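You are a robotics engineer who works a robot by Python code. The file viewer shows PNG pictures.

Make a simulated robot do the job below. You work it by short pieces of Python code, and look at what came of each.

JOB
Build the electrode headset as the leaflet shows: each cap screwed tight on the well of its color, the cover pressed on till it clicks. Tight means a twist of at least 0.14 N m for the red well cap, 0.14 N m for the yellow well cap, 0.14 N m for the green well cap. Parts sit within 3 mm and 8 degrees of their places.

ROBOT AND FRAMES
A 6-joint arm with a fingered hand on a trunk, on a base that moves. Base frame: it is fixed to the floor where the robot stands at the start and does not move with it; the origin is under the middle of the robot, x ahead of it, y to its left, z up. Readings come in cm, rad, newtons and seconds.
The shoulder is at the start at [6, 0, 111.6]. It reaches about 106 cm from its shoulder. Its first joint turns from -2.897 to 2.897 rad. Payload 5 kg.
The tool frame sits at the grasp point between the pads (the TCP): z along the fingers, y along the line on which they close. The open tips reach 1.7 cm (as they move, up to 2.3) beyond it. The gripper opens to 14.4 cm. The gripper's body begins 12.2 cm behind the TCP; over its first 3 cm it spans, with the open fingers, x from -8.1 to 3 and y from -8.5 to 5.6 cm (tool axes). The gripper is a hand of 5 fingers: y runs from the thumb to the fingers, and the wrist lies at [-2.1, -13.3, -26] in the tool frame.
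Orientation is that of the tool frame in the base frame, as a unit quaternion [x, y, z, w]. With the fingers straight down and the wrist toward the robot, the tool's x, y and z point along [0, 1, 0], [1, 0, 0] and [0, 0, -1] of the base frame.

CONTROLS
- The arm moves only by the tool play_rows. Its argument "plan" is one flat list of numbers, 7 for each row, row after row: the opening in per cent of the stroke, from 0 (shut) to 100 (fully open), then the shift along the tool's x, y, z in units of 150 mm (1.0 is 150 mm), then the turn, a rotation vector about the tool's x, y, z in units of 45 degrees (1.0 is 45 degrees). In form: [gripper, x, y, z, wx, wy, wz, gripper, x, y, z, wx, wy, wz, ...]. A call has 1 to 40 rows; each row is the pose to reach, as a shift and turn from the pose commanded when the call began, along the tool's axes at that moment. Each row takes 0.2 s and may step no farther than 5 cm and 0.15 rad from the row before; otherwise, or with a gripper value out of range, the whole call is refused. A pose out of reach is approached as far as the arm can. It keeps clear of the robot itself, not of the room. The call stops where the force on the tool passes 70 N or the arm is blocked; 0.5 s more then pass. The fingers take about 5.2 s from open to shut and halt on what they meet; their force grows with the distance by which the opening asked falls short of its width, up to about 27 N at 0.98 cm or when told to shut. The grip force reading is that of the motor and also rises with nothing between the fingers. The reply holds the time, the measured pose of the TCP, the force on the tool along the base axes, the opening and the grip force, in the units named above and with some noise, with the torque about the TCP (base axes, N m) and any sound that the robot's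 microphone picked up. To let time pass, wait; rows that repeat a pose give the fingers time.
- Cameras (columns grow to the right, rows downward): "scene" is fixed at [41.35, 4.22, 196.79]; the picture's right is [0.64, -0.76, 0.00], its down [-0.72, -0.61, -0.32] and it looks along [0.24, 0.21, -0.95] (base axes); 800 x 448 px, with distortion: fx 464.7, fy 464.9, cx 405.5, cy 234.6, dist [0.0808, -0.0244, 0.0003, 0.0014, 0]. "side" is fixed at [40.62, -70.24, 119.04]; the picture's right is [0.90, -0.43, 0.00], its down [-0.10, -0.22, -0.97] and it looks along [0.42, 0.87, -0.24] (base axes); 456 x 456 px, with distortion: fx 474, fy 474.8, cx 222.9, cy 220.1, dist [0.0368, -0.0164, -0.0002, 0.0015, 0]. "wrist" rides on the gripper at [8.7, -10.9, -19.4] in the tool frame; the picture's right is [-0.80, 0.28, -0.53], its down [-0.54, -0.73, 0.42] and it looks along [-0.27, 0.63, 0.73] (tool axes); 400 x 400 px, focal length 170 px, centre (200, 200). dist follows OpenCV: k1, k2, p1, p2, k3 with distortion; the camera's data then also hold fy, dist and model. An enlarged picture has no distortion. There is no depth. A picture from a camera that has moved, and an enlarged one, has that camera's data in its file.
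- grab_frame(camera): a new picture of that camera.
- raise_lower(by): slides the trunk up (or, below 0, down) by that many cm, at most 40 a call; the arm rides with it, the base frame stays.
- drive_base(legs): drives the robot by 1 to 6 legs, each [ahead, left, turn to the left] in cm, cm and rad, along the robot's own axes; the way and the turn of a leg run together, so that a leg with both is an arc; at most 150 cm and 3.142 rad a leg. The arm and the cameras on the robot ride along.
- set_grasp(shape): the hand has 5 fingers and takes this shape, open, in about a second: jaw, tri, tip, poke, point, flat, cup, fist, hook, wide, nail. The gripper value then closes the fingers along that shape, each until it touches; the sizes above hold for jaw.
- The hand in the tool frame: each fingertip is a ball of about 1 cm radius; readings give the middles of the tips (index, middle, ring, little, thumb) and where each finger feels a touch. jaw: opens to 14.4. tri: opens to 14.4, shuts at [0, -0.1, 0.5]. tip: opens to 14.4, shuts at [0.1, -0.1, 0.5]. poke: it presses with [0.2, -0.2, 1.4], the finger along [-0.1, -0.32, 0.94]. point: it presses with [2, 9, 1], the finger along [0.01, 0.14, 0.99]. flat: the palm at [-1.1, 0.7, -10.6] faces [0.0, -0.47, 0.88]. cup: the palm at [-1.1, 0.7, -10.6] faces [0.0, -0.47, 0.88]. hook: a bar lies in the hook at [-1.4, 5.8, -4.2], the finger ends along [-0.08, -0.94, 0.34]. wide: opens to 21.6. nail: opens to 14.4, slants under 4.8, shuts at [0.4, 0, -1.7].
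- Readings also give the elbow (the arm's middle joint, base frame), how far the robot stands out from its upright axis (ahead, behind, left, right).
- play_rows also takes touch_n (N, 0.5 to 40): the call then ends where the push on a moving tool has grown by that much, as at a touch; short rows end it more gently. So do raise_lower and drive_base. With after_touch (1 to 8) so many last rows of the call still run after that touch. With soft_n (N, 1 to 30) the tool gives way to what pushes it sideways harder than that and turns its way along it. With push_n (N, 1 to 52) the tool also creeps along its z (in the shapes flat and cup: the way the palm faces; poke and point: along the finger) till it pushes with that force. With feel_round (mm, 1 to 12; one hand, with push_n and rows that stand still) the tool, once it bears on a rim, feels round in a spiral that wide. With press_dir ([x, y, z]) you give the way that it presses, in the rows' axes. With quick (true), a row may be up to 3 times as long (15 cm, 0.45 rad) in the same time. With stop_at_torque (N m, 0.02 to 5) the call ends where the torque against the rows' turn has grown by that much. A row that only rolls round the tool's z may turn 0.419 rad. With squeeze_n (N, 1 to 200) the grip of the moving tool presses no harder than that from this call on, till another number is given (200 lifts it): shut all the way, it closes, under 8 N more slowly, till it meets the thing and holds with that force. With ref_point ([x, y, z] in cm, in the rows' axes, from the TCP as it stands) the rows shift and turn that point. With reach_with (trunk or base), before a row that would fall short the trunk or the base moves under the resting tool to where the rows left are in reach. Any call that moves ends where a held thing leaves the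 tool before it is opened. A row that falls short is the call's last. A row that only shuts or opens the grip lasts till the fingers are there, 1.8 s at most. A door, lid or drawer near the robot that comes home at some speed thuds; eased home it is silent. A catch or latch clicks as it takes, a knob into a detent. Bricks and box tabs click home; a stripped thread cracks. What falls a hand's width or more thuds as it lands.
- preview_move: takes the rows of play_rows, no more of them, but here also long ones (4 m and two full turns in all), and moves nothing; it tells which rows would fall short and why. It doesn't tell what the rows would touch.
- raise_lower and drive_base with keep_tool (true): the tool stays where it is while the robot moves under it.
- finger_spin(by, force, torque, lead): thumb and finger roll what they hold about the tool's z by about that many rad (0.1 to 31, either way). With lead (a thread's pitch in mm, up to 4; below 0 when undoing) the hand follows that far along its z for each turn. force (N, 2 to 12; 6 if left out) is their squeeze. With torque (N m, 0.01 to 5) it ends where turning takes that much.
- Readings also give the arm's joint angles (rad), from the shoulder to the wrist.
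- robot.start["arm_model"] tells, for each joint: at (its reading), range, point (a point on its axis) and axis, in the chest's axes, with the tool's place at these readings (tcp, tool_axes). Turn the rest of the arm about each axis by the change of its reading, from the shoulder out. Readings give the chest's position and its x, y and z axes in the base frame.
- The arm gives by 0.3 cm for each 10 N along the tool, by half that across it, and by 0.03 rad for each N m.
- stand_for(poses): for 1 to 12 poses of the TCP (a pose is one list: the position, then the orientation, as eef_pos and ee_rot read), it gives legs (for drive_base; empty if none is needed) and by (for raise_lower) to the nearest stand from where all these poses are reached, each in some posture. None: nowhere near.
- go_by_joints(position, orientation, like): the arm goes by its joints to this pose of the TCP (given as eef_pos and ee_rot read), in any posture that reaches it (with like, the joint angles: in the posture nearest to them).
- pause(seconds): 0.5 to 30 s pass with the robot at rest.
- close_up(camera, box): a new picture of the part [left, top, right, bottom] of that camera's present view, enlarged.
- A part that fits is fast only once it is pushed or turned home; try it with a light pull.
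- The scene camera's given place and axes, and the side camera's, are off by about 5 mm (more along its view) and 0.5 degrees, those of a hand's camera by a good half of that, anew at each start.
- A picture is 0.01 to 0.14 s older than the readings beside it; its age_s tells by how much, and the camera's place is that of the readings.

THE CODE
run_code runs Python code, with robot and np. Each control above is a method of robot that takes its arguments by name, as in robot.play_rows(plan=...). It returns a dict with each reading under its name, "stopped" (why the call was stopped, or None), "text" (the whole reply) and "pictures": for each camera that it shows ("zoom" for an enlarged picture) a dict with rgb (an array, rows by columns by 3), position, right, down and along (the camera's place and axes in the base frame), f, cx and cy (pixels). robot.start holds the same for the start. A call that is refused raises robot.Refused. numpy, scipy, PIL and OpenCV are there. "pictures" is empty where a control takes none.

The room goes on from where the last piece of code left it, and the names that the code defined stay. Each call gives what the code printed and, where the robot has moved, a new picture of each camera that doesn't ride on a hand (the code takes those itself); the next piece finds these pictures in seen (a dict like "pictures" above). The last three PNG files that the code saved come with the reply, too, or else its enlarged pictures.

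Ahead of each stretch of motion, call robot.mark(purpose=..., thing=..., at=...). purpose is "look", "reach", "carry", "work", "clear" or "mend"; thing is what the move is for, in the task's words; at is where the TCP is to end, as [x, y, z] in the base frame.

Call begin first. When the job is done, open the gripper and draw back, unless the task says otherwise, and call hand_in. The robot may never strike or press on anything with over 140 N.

Request:
begin()

```text
The code runs in /workdir/runs/start0.
clock: 0.0
eef_pos: [48.46, -13.02, 118.29]
ee_rot: [0.707, 0.707, 0.001, -0.001]
ft_force: [0.3, -0.3, 0.3]
wrist_torque: [-0.03, -0.01, 0.01]
grip_width: 14.36
gripper_force: 0.0
shape: jaw
fingertips: [[0.87, 8.09, 0.48], [-1.58, 8.22, 0.61], [-3.91, 8.21, 0.01], [-6.12, 7.98, -2.6], [-0.02, -8.23, 0.36]]
joint angles: [0.478, -0.347, 0.0, 2.059, 0.096, 1.023, -0.909]
elbow: [-1.5, 3.87, 145.97]
trunk travel left (down, up): [-52.5, 6.5]
robot x, y, heading: [0.18, 0.18, 0.003]
stands out: [59.3, 31.9, 31.9, 31.9]
chest position: [-0.01, -0.02, 111.47]
chest axes: [[1.0, 0.0, -0.0003], [0.0, 1.0, -0.0002], [0.0003, 0.0002, 1.0]]
at 0 s; pictures: scene, side
```

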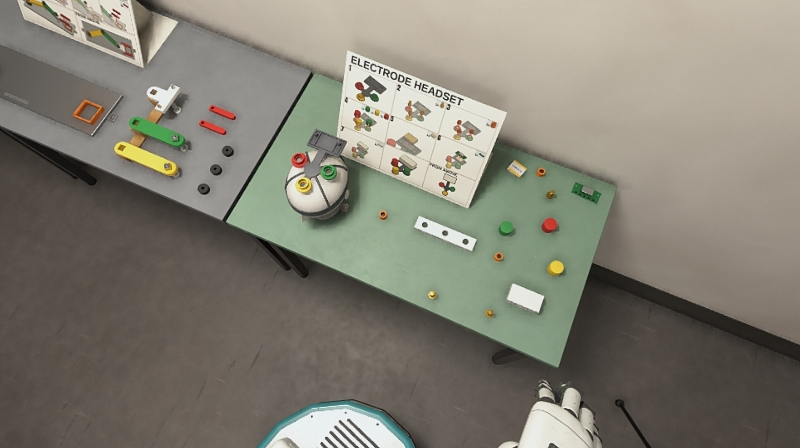

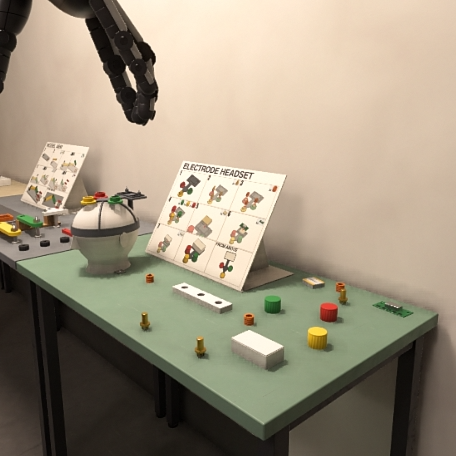

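```python
from PIL import Image
import cv2
def save(p,name,scale=1):
    im=Image.fromarray(p['rgb'] if isinstance(p,dict) else p)
    if scale!=1: im=im.resize((int(im.width*scale),int(im.height*scale)),Image.LANCZOS)
    im.save(name)
r=robot.close_up(camera='scene',box=[330,40,520,215])
print(r['text']); z=r['pictures']['zoom']; print({k:(v if k!='rgb' else v.shape) for k,v in z.items()})
save(z,'a.png')
r=robot.close_up(camera='side',box=[140,150,295,300])
z=r['pictures']['zoom']; print({k:(v if k!='rgb' else v.shape) for k,v in z.items()})
save(z,'b.png')
print(robot.start.keys()); print(robot.start['arm_model'])
```

```text
2.60 times; it has an f, cx and cy of its own
{'position': array([ 41.35,   4.22, 196.79]), 'right': array([ 0.6446, -0.7645,  0.    ]), 'down': array([-0.7242, -0.6106, -0.3205]), 'along': array([ 0.245 ,  0.2066, -0.9473]), 'f': 1206.6, 'cx': 350.0, 'cy': 498.5, 'age_s': 0.103, 'rgb': (448, 800, 3)}
{'position': array([ 40.62, -70.24, 119.04]), 'right': array([ 0.901 , -0.4339,  0.    ]), 'down': array([-0.1036, -0.2152, -0.971 ]), 'along': array([ 0.4213,  0.8749, -0.2389]), 'f': 1396.1, 'cx': 243.9, 'cy': 213.5, 'age_s': 0.125, 'rgb': (456, 456, 3)}
dict_keys(['stopped', 'text', 'clock', 'eef_pos', 'ee_rot', 'ft_force', 'wrist_torque', 'grip_width', 'gripper_force', 'shape', 'fingertips', 'joint angles', 'elbow', 'trunk travel left (down, up)', 'robot x, y, heading', 'stands out', 'chest position', 'chest axes', 'pictures', 'arm_model'])
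{'at': [0.47839, -0.34732, 0.0, 2.05862, 0.09547, 1.02276, -0.90932], 'range': [[-2.86234, 2.86234], [-1.46608, 2.05949], [0.0, 0.0], [0.03491, 2.56563], [-2.86234, 2.86234], [-2.86234, 2.86234], [-3.00197, 3.00197]], 'point': [[5.98, -0.02, -17.14], [5.97, -0.02, 0.03], [2.76, 1.64, 10.0], [-1.46, 3.82, 34.62], [10.57, -2.41, 36.66], [35.09, -15.13, 32.75], [39.3, -15.13, 27.16]], 'axis': [[0.0003, 0.0002, -1.0], [0.4604, 0.8877, 0.0003], [0.0, 0.0, 0.0], [0.4604, 0.8877, 0.0003], [0.879, -0.4558, -0.14], [0.8467, 0.5319, 0.012], [0.602, 0.0001, -0.7985]], 'slides': [False, False, False, False, False, False, False], 'tcp': [48.43, -13.0, 6.73], 'tool_axes': [[0.0001, 1.0, 0.0001], [1.0, -0.0001, 0.0002], [0.0002, 0.0001, -1.0]]}
at 0 s; pictures: a.png, b.png
```

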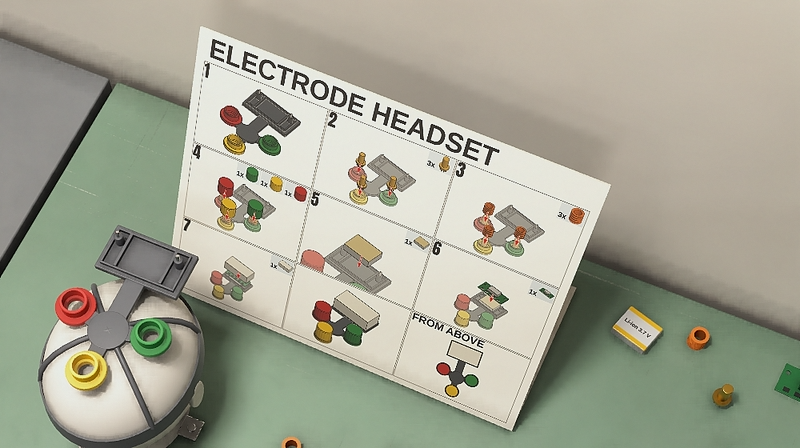

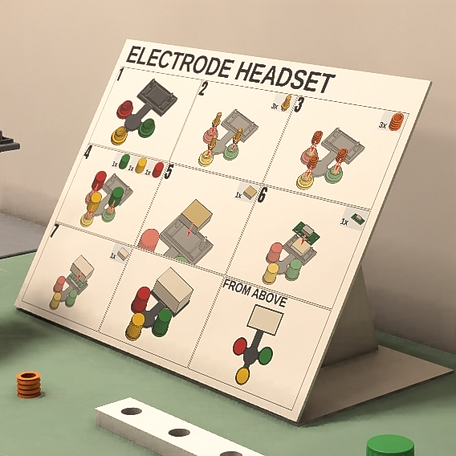

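```python
def cu(cam,box,name=None,scale=1):
    z=robot.close_up(camera=cam,box=[int(b) for b in box])['pictures']['zoom']
    if name: save(z,name,scale)
    return z
cu('scene',[342,62,446,128],'a.png',1.5)
cu('scene',[410,90,510,170],'b.png',1.5)
cu('scene',[335,108,450,185],'c.png',1.5)
```

```text
at 0 s; pictures: a.png, b.png, c.png
```

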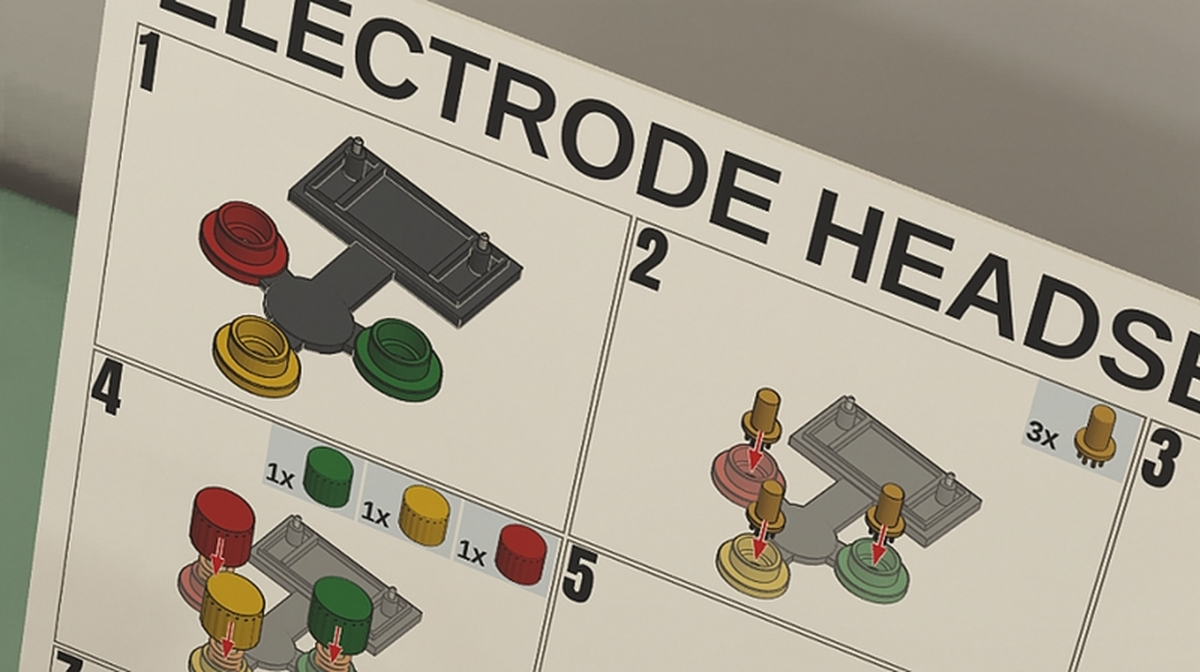

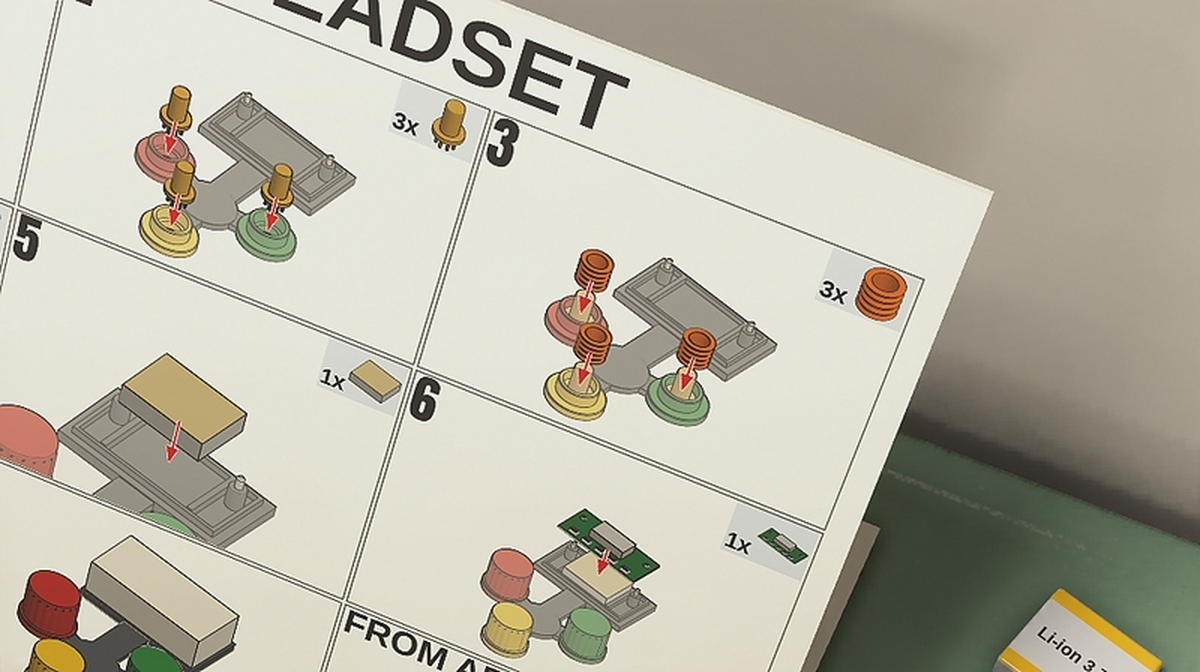

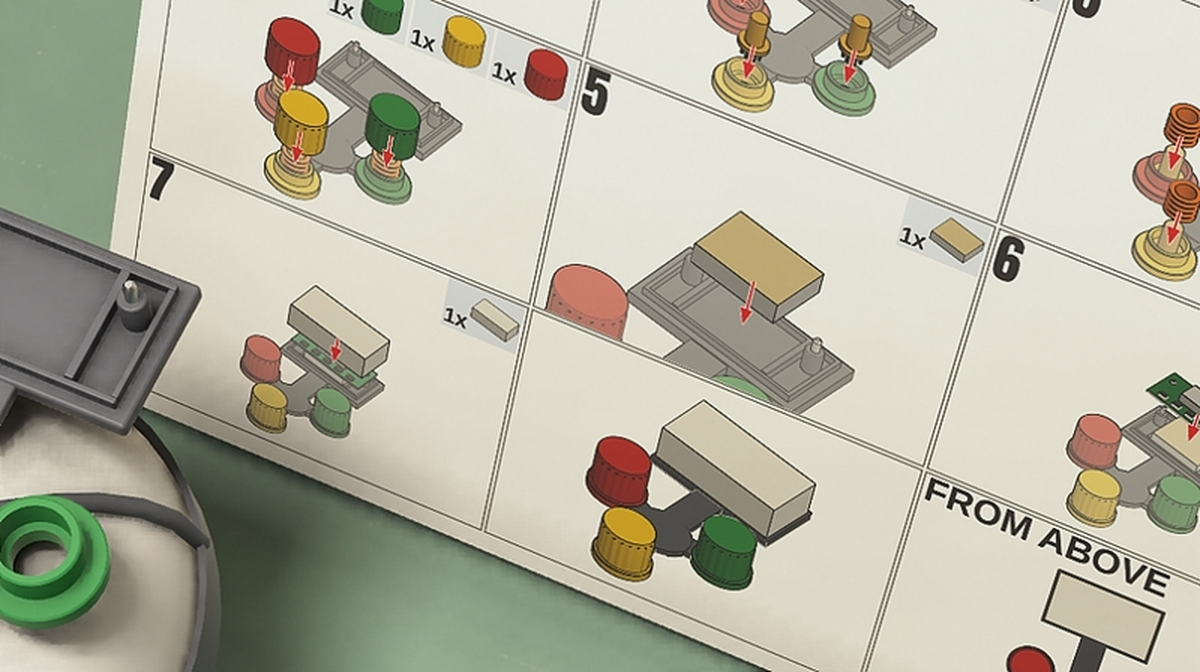

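```python
cu('scene',[275,120,365,225],'a.png',1.5)
cu('scene',[490,150,620,240],'b.png',1.5)
cu('scene',[410,210,580,330],'c.png',1.5)
```

```text
at 0 s; pictures: a.png, b.png, c.png
```

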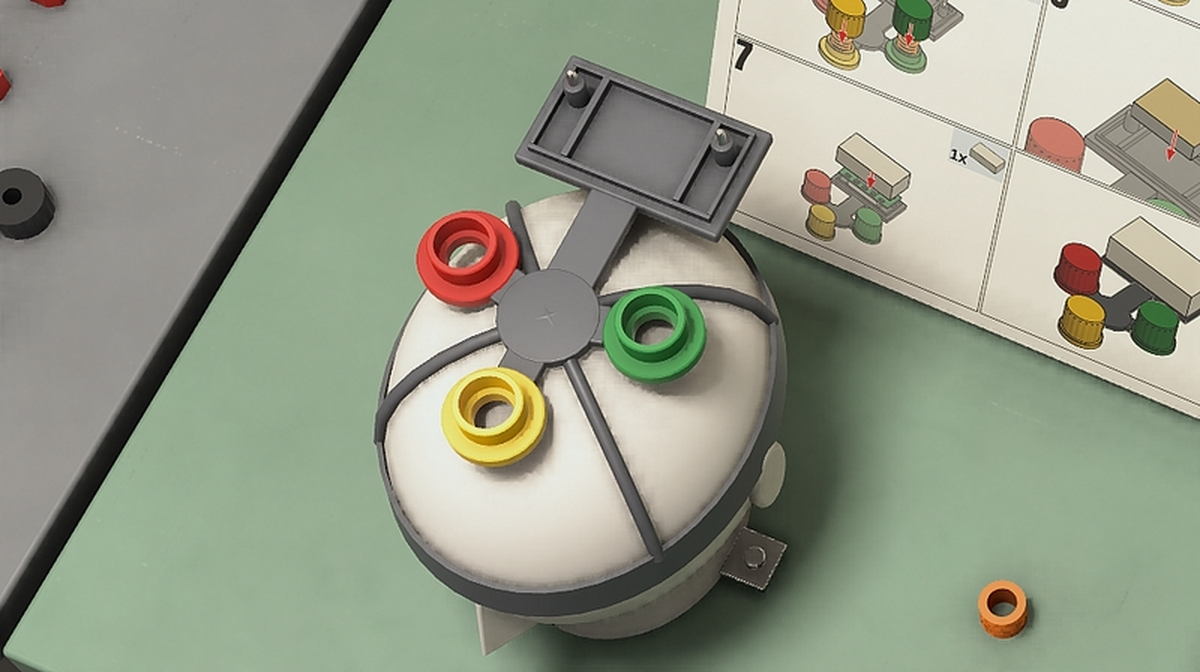

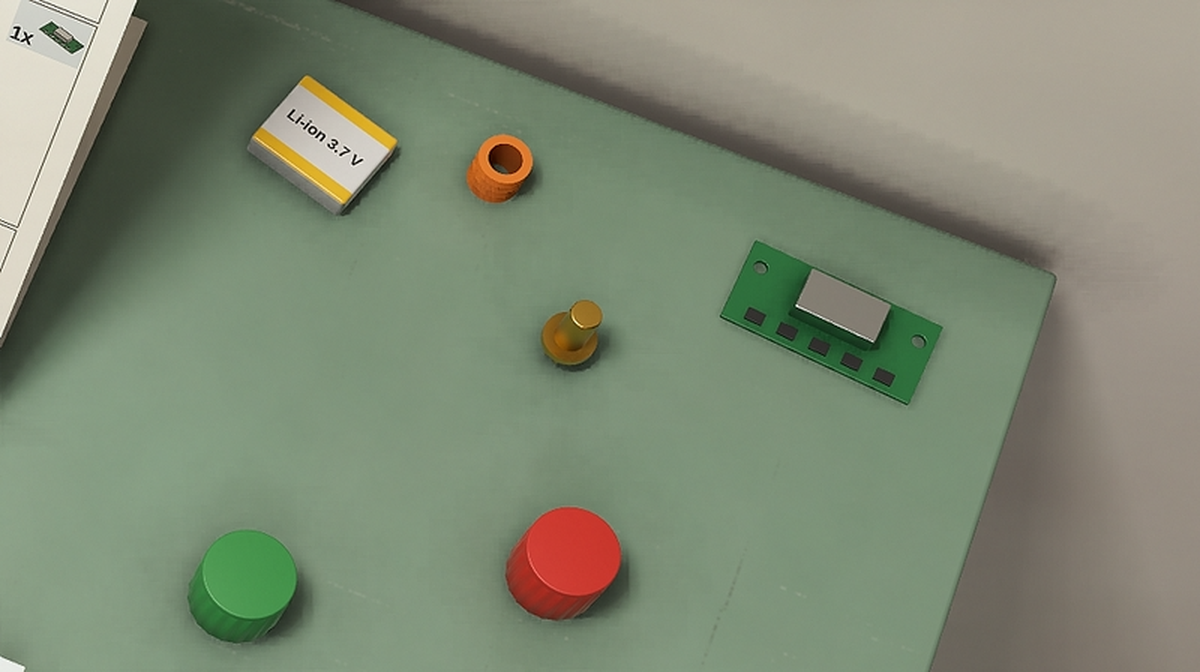

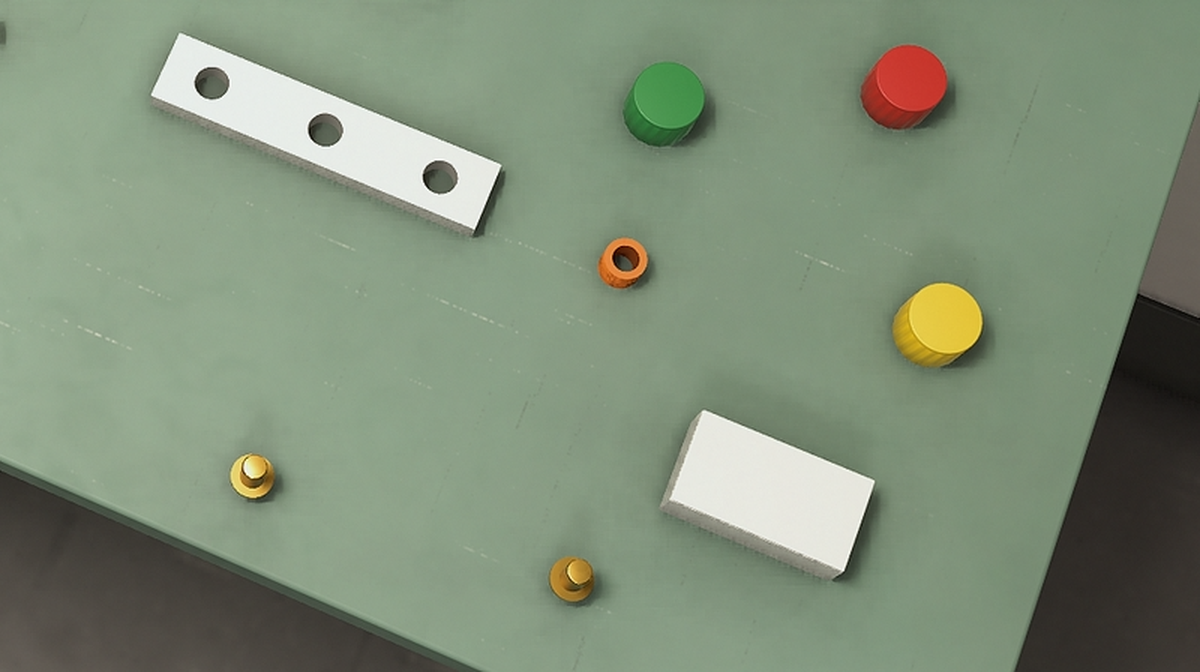

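```python
cu('side',[68,170,152,254],'a.png',2)
cu('side',[295,255,420,355],'b.png',2)
cu('side',[130,260,300,380],'c.png',2)
```

```text
at 0 s; pictures: a.png, b.png, c.png
```

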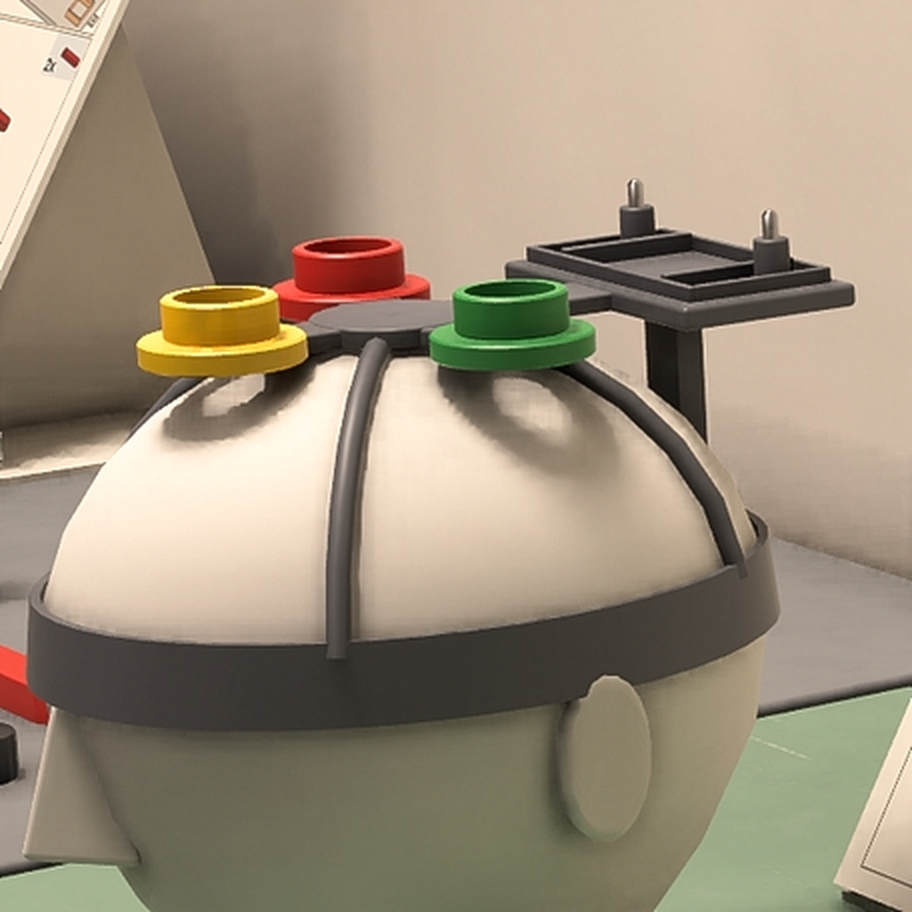

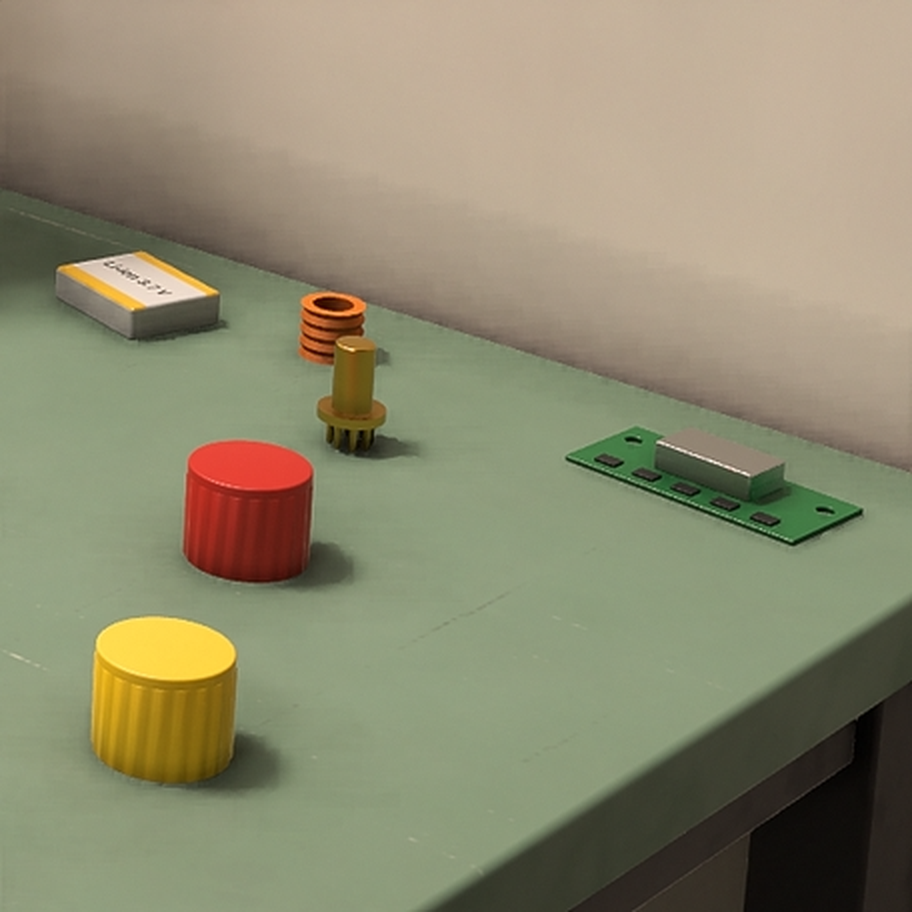

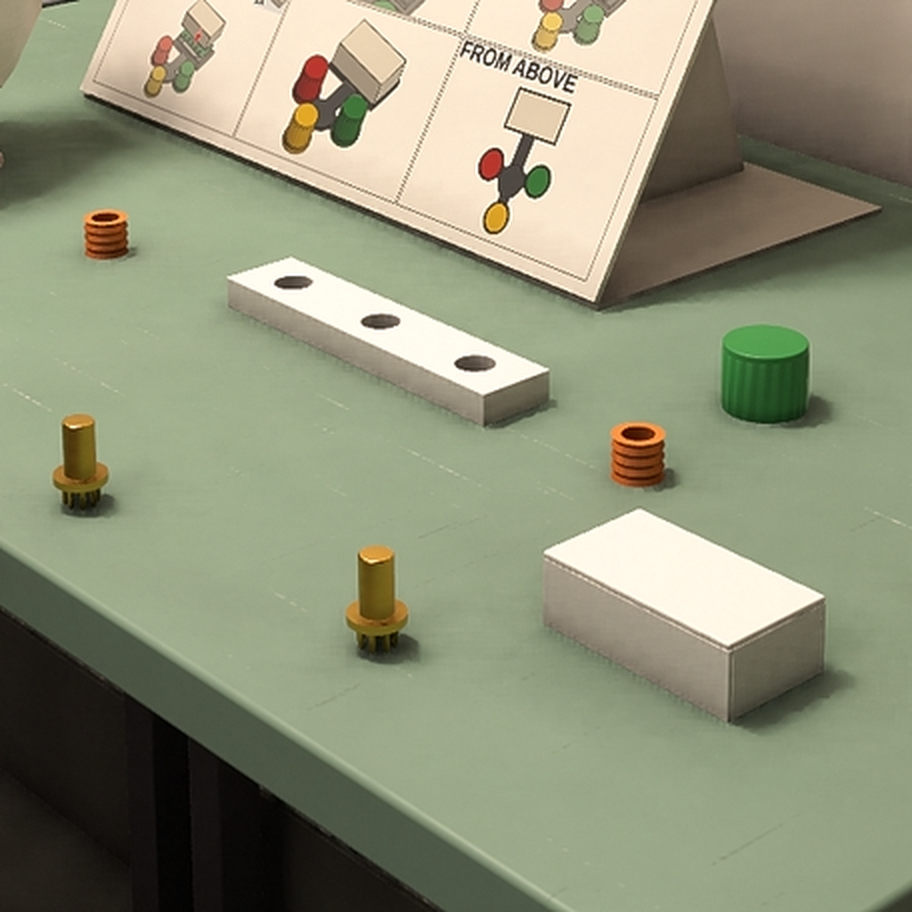

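```python
from scipy.spatial.transform import Rotation as Rot
from scipy.optimize import least_squares
np.set_printoptions(precision=3,suppress=True,linewidth=160)
P0=robot.start['pictures']
for c in P0: print(c,{k:v for k,v in P0[c].items() if k!='rgb'})
def nrm(z,u,v,s=1):
    # u,v in scaled picture
    uu=(u+0.5)/s-0.5; vv=(v+0.5)/s-0.5
    return np.array([(uu-z['cx'])/z['f'],(vv-z['cy'])/z['f']])
def camR(z): 
    M=np.array([z['right'],z['down'],z['along']]).T
    U,_,Vt=np.linalg.svd(M); return U@Vt
CAM={c:(np.array(P0[c]['position'],float),camR(P0[c])) for c in ('scene','side')}
def ray(cam,n):
    p,R=CAM[cam]; d=R@np.array([n[0],n[1],1.]); return p,d/np.linalg.norm(d)
def tri(rays):
    A=np.zeros((3,3));b=np.zeros(3)
    for p,d in rays:
        M=np.eye(3)-np.outer(d,d);A+=M;b+=M@p
    x=np.linalg.solve(A,b)
    return x,[float(np.linalg.norm(np.cross(x-p,d))) for p,d in rays]
A1=cu('scene',[275,120,365,225]);B1=cu('scene',[490,150,620,240]);C1=cu('scene',[410,210,580,330])
A2=cu('side',[68,170,152,254]);B2=cu('side',[295,255,420,355]);C2=cu('side',[130,260,300,380])
pairs={'wR':(A1,(465,243),A2,(348,247)),'wY':(A1,(491,401),A2,(219,296)),'wG':(A1,(653,319),A2,(511,289)),
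'pinL':(A1,(571,72),A2,(634,180)),'pinR':(A1,(721,131),A2,(769,210)),
'capR':(B1,(573,551),B2,(250,465)),'e3':(B1,(586,314),B2,(355,344)),'s3':(B1,(505,158),B2,(333,303)),
'capY':(C1,(945,318),B2,(166,648)),'capG':(C1,(669,95),C2,(766,341)),'s2':(C1,(626,258),C2,(638,433)),'e1':(C1,(254,466),C2,(77,421)),'e2':(C1,(579,571),C2,(376,554)),
's1':(A1,(1003,603),C2,(106,216)),
'cov1':(C1,(703,410),C2,(640,509)),'cov2':(C1,(875,481),C2,(825,598)),'cov3':(C1,(843,572),C2,(731,647)),'cov4':(C1,(670,499),C2,(544,553)),
'bd1':(B1,(756,240),B2,(634,426)),'bd2':(B1,(942,326),B2,(862,509)),'bd3':(B1,(908,403),B2,(794,541)),'bd4':(B1,(721,315),B2,(565,456)),
'bt1':(B1,(306,75),B2,(144,251)),'bt2':(B1,(398,141),B2,(220,293)),'bt3':(B1,(346,206),B2,(133,310)),'bt4':(B1,(252,138),B2,(55,267)),
'rk1':(C1,(180,33),C2,(291,257)),'rk2':(C1,(501,165),C2,(550,370)),'rk3':(C1,(474,230),C2,(484,395)),'rk4':(C1,(151,95),C2,(227,276)),
}
rough={}
for k,(a,pa,b,pb) in pairs.items():
    x,e=tri([ray('scene',nrm(a,*pa,1.5)),ray('side',nrm(b,*pb,2))]); rough[k]=x
    print(k,x,np.round(e,2))
```

```text
scene {'position': array([ 41.35,   4.22, 196.79]), 'right': array([ 0.645, -0.764,  0.   ]), 'down': array([-0.724, -0.611, -0.321]), 'along': array([ 0.245,  0.207, -0.947]), 'f': 464.7, 'cx': 405.5, 'cy': 234.6, 'fy': 464.9, 'dist': array([ 0.081, -0.024,  0.   ,  0.001,  0.   ]), 'model': 'radial', 'age_s': 0.103}
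wrist {'position': array([ 37.56,  -4.17, 137.52]), 'right': array([ 0.284, -0.797,  0.533]), 'down': array([-0.724, -0.543, -0.425]), 'along': array([ 0.628, -0.265, -0.732]), 'f': 169.5, 'cx': 200.0, 'cy': 200.0, 'age_s': 0.13}
side {'position': array([ 40.62, -70.24, 119.04]), 'right': array([ 0.901, -0.434,  0.   ]), 'down': array([-0.104, -0.215, -0.971]), 'along': array([ 0.421,  0.875, -0.239]), 'f': 474.0, 'cx': 222.9, 'cy': 220.1, 'fy': 474.8, 'dist': array([ 0.037, -0.016, -0.   ,  0.002,  0.   ]), 'model': 'radial', 'age_s': 0.125}
wR [65.784 58.754 95.443] [0.11 0.11]
wY [61.67  53.394 95.492] [0.13 0.13]
wG [68.047 51.089 95.522] [0.09 0.09]
pinL [73.462 60.307 96.324] [0.09 0.09]
pinR [75.271 54.139 96.388] [0.09 0.09]
capR [99.556  2.169 78.457] [0.14 0.14]
e3 [107.31    7.095  78.915] [0.12 0.12]
s3 [111.522  13.136  77.377] [0.11 0.11]
capY [90.695 -5.84  78.465] [0.16 0.16]
capG [91.291 10.608 78.448] [0.1 0.1]
s2 [83.734  7.374 77.384] [0.07 0.07]
e1 [64.19  14.478 78.865] [0.01 0.01]
e2 [69.986  0.214 78.914] [0.07 0.07]
s1 [72.767 38.824 77.318] [0.01 0.01]
cov1 [79.846  0.255 78.33 ] [0.12 0.12]
cov2 [82.239 -7.738 78.314] [0.12 0.12]
cov3 [77.911 -9.033 78.289] [0.16 0.16]
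cov4 [75.504 -1.03  78.268] [0.1 0.1]
bd1 [115.703   3.963  75.898] [0.12 0.12]
bd2 [117.299  -3.407  75.874] [0.17 0.17]
bd3 [113.838  -4.149  75.883] [0.2 0.2]
bd4 [112.284   3.242  75.851] [0.13 0.13]
bt1 [109.899  21.045  76.736] [0.13 0.13]
bt2 [109.829  16.723  76.755] [0.09 0.09]
bt3 [106.287  16.646  76.798] [0.08 0.08]
bt4 [106.317  21.063  76.766] [0.07 0.07]
rk1 [78.95  30.997 76.979] [0.01 0.01]
rk2 [83.752 14.777 76.995] [0.08 0.08]
rk3 [80.324 13.777 76.986] [0.09 0.09]
rk4 [75.542 30.01  77.009] [0.01 0.01]
at 0 s; pictures: 016_zoom.png, 017_zoom.png, 018_zoom.png
```

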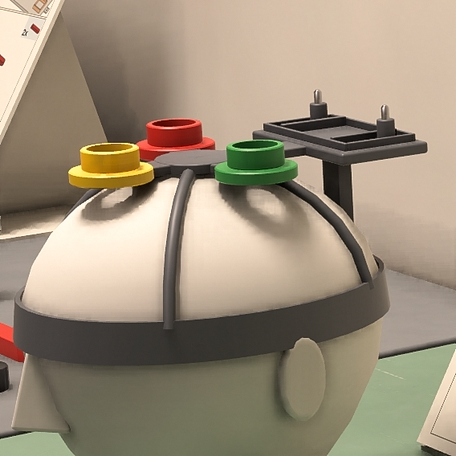

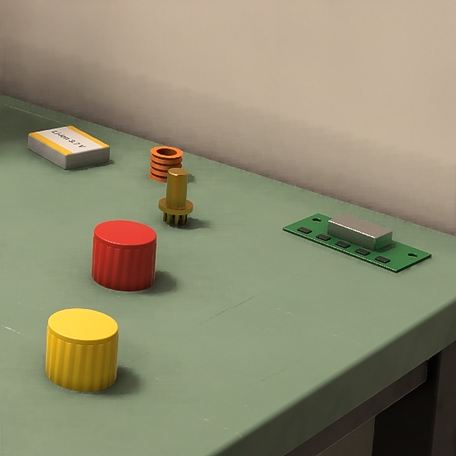

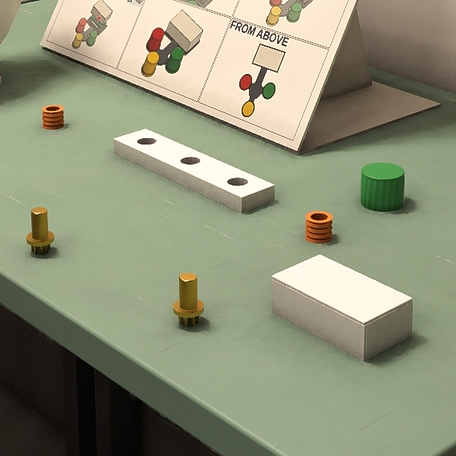

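```python
def rawn(cam,u,v):
    p=P0[cam];K=np.array([[p['f'],0,p['cx']],[0,p['fy'],p['cy']],[0,0,1]])
    return cv2.undistortPoints(np.array([[[u,v]]],float),K,np.array(p['dist']))[0,0]
def onz(cam,n,z):
    p,d=ray(cam,n);return p+d*(z-p[2])/d[2]
for nm,uv in dict(FL=(226,221),FR=(560,367),BR=(616,184),BL=(314,73),lfBR=(469,208)).items(): print(nm,onz('scene',rawn('scene',*uv),75.7))
print('lfTL',tri([ray('scene',rawn('scene',348,51)),ray('side',rawn('side',183,161))]))
print('lfTR',tri([ray('scene',rawn('scene',507,112)),ray('side',rawn('side',287,175))]))
print('FR',tri([ray('scene',rawn('scene',560,367)),ray('side',rawn('side',264,426))]))
w=robot.grab_frame(camera='wrist')['pictures']['wrist']; save(w,'a.png',2)
cu('side',[50,0,200,150],'b.png',2)
cu('scene',[480,360,630,448],'c.png',1.5)
```

```text
FL [43.857 70.934 75.7  ]
FR [ 70.869 -20.861  75.7  ]
BR [122.188  -4.84   75.7  ]
BL [94.63  86.027 75.7  ]
lfBR [90.132 22.109 75.7  ]
lfTL (array([ 92.972,  66.396, 101.881]), [0.1548575861658977, 0.1548575861658976])
lfTR (array([104.297,  26.225, 102.103]), [0.046568349169871744, 0.046568349169876205])
FR (array([ 70.822, -20.87 ,  75.481]), [0.1021182147390924, 0.10211821473908117])
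at 0 s; pictures: a.png, b.png, c.png
```

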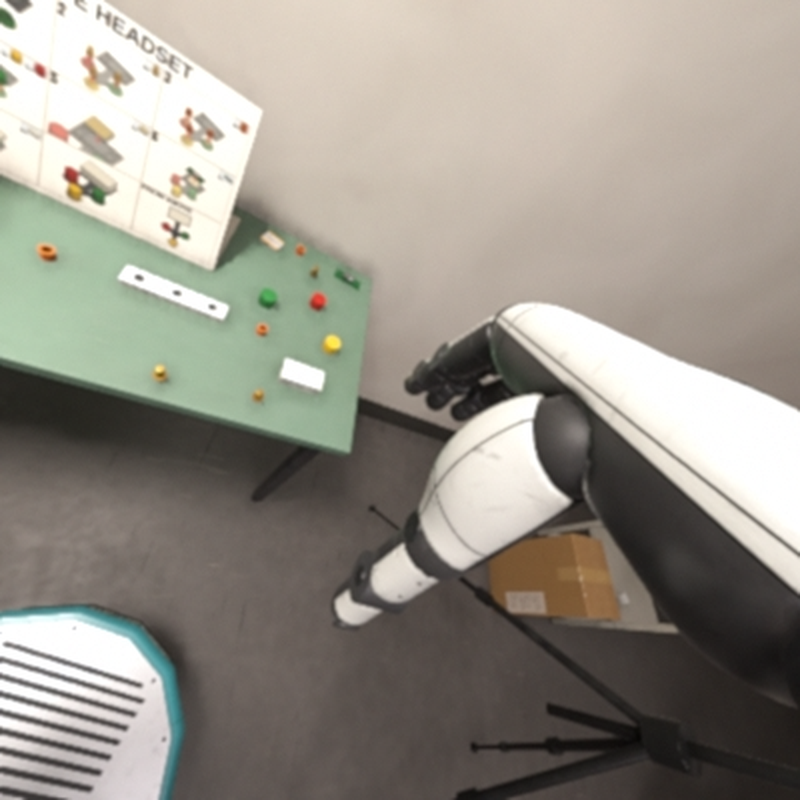

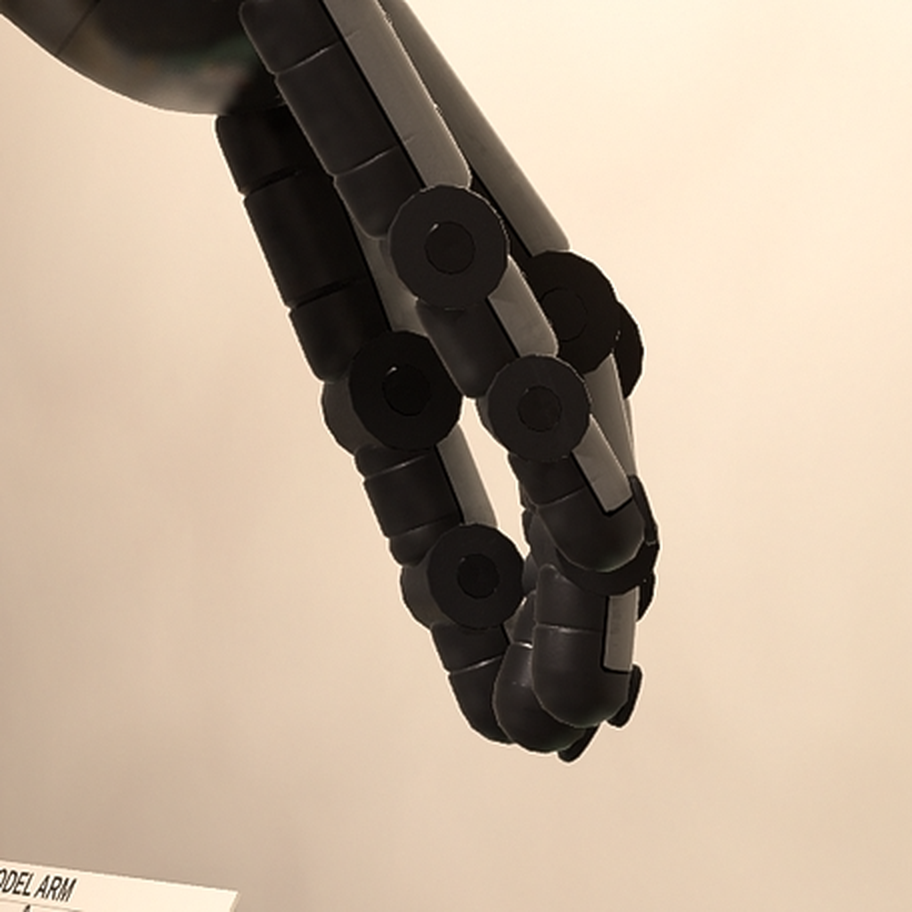

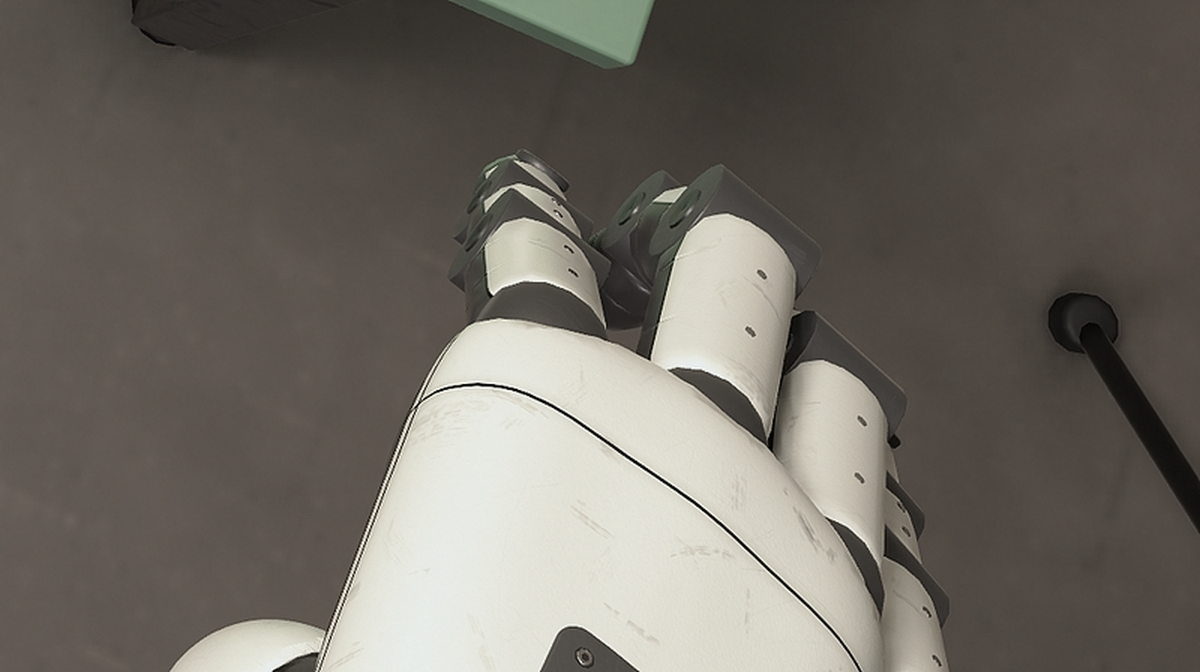

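```python
def rawpix(cam,X,pic=None):
    if cam=='wrist':
        R=camR(pic);q=R.T@(np.array(X)-pic['position']);return np.array([pic['cx']+pic['f']*q[0]/q[2],pic['cy']+pic['f']*q[1]/q[2]])
    p,R=CAM[cam];q=R.T@(np.array(X,float)-p);P=P0[cam]
    K=np.array([[P['f'],0,P['cx']],[0,P['fy'],P['cy']],[0,0,1]])
    return cv2.projectPoints(q[None],np.zeros(3),np.zeros(3),K,np.array(P['dist']))[0].ravel()
SZ={'scene':(800,448),'side':(456,456),'wrist':(400,400)}
def zoom(cam,X,k=6,n=3):
    pic=robot.grab_frame(camera='wrist')['pictures']['wrist'] if cam=='wrist' else None
    c=rawpix(cam,X,pic);W,H=SZ[cam];w,h=W/k,H/k
    l=int(round(np.clip(c[0]-w/2,0,W-w)));t=int(round(np.clip(c[1]-h/2,0,H-h)))
    box=[l,t,min(W,l+int(round(w))),min(H,t+int(round(h)))]
    zs=[robot.close_up(camera=cam,box=box)['pictures']['zoom'] for i in range(n)]
    z=dict(zs[0]);z['rgb']=np.mean([a['rgb'].astype(float) for a in zs],0).round().astype(np.uint8);z['cam']=cam
    for key in ('position','right','down','along'): z[key]=np.mean([a[key] for a in zs],0)
    return z
Z={}
cent={'head':[65.5,54.5,95],'tray':[74,57,95]}
for k in ['e1','e2','e3','s1','s2','s3','capR','capY','capG']: cent[k]=rough[k]-[0,0,1]
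for k in ['cov','bd','bt','rk']: cent[k]=np.mean([rough[k+str(i)] for i in range(1,5)],0)
import time;t=time.time()
for k,X in cent.items():
    for c in ('scene','side'): Z[k,c]=zoom(c,X)
print(time.time()-t, Z['head','scene']['f'],Z['head','side']['f'])
def crop(z,c,h,s):
    im=Image.fromarray(z['rgb']);l,t=int(c[0]-h[0]),int(c[1]-h[1])
    return im.crop((l,t,l+2*h[0],t+2*h[1])).resize((2*h[0]*s,2*h[1]*s),Image.BICUBIC)
crop(Z['head','scene'],(400,224),(150,120),4).save('a.png')
crop(Z['tray','scene'],(400,224),(130,100),5).save('b.png')
crop(Z['tray','side'],(228,228),(130,70),5).save('c.png')
```

```text
34.95372438430786 2783.6 2854.8
at 0 s; pictures: a.png, b.png, c.png
```

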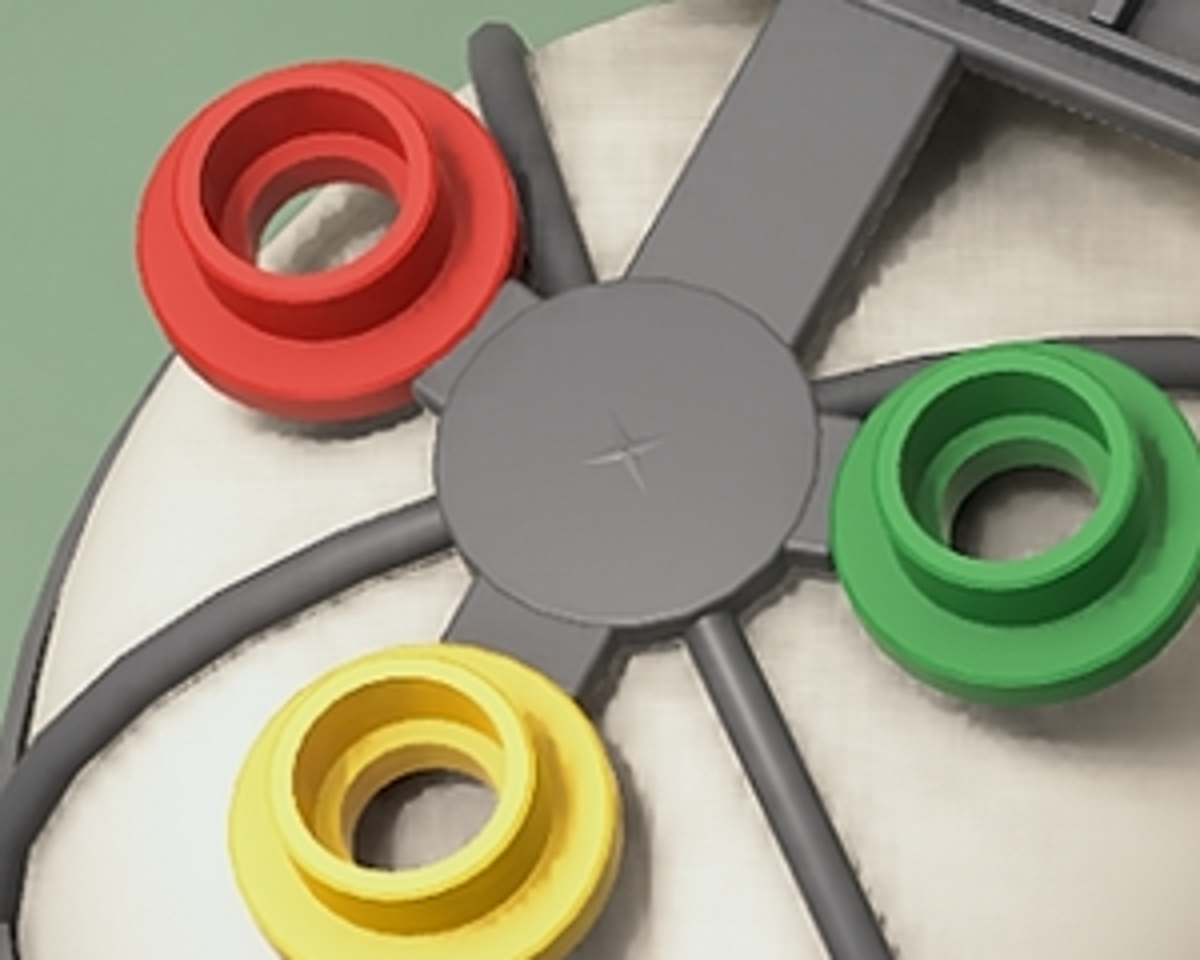

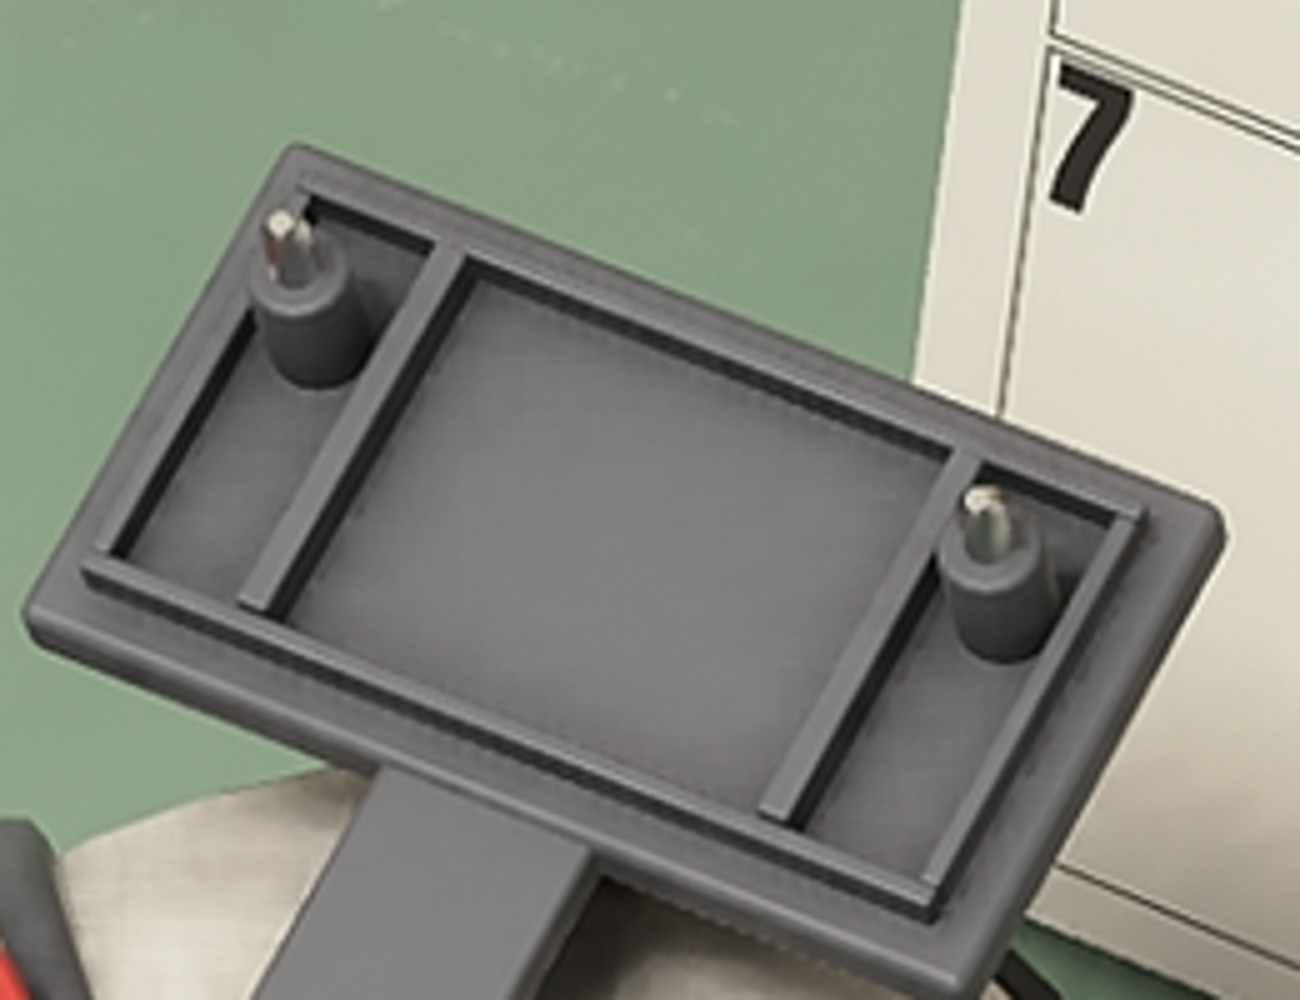

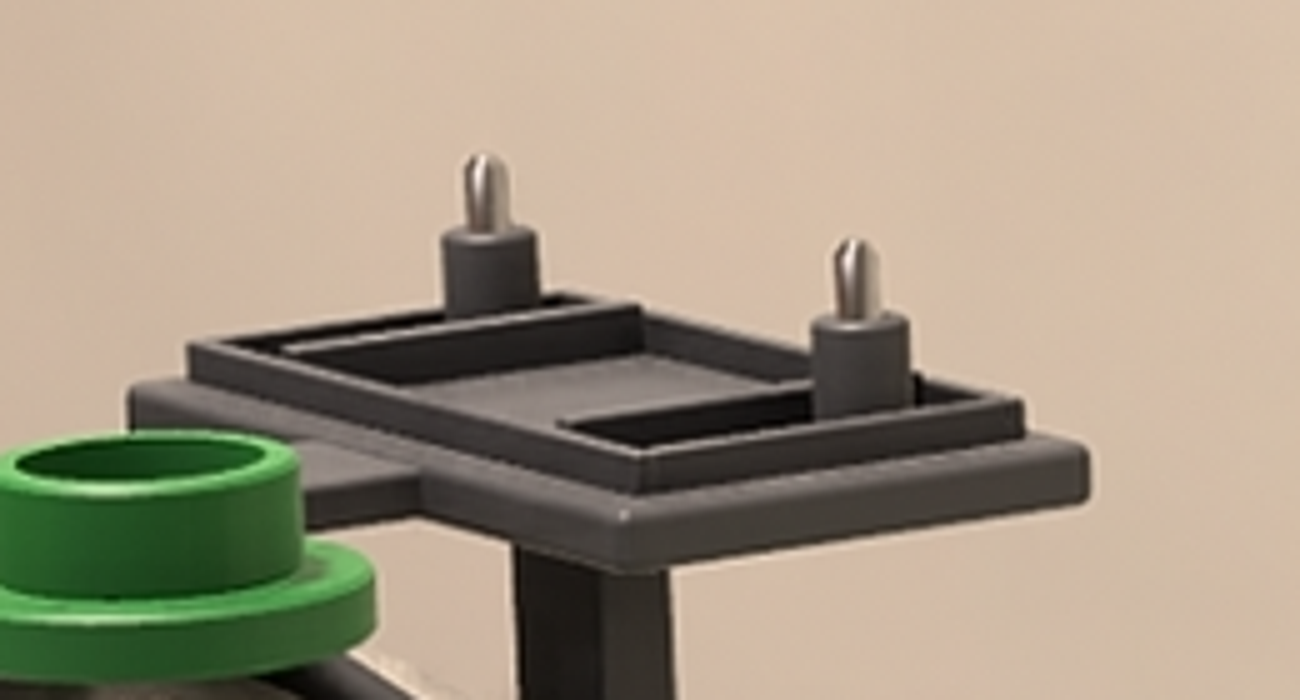

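```python
def montage(ims,cols):
    w=max(i.width for i in ims);h=max(i.height for i in ims);rows=(len(ims)+cols-1)//cols
    M=Image.new('RGB',(w*cols,h*rows))
    for j,i in enumerate(ims): M.paste(i,((j%cols)*w,(j//cols)*h))
    return M
def cen(z): return (z['rgb'].shape[1]//2,z['rgb'].shape[0]//2)
montage([crop(Z[k,c],cen(Z[k,c]),(70,70),3) for c in ('scene','side') for k in ('e2','s2','capY')],3).save('a.png')
montage([crop(Z[k,c],cen(Z[k,c]),(125,85),3) for c in ('scene','side') for k in ('bd','bt')],2).save('b.png')
z=cu('scene',[425,140,495,180]);crop(z,cen(z),(200,150),3).save('c.png')
```

```text
at 0 s; pictures: a.png, b.png, c.png
```

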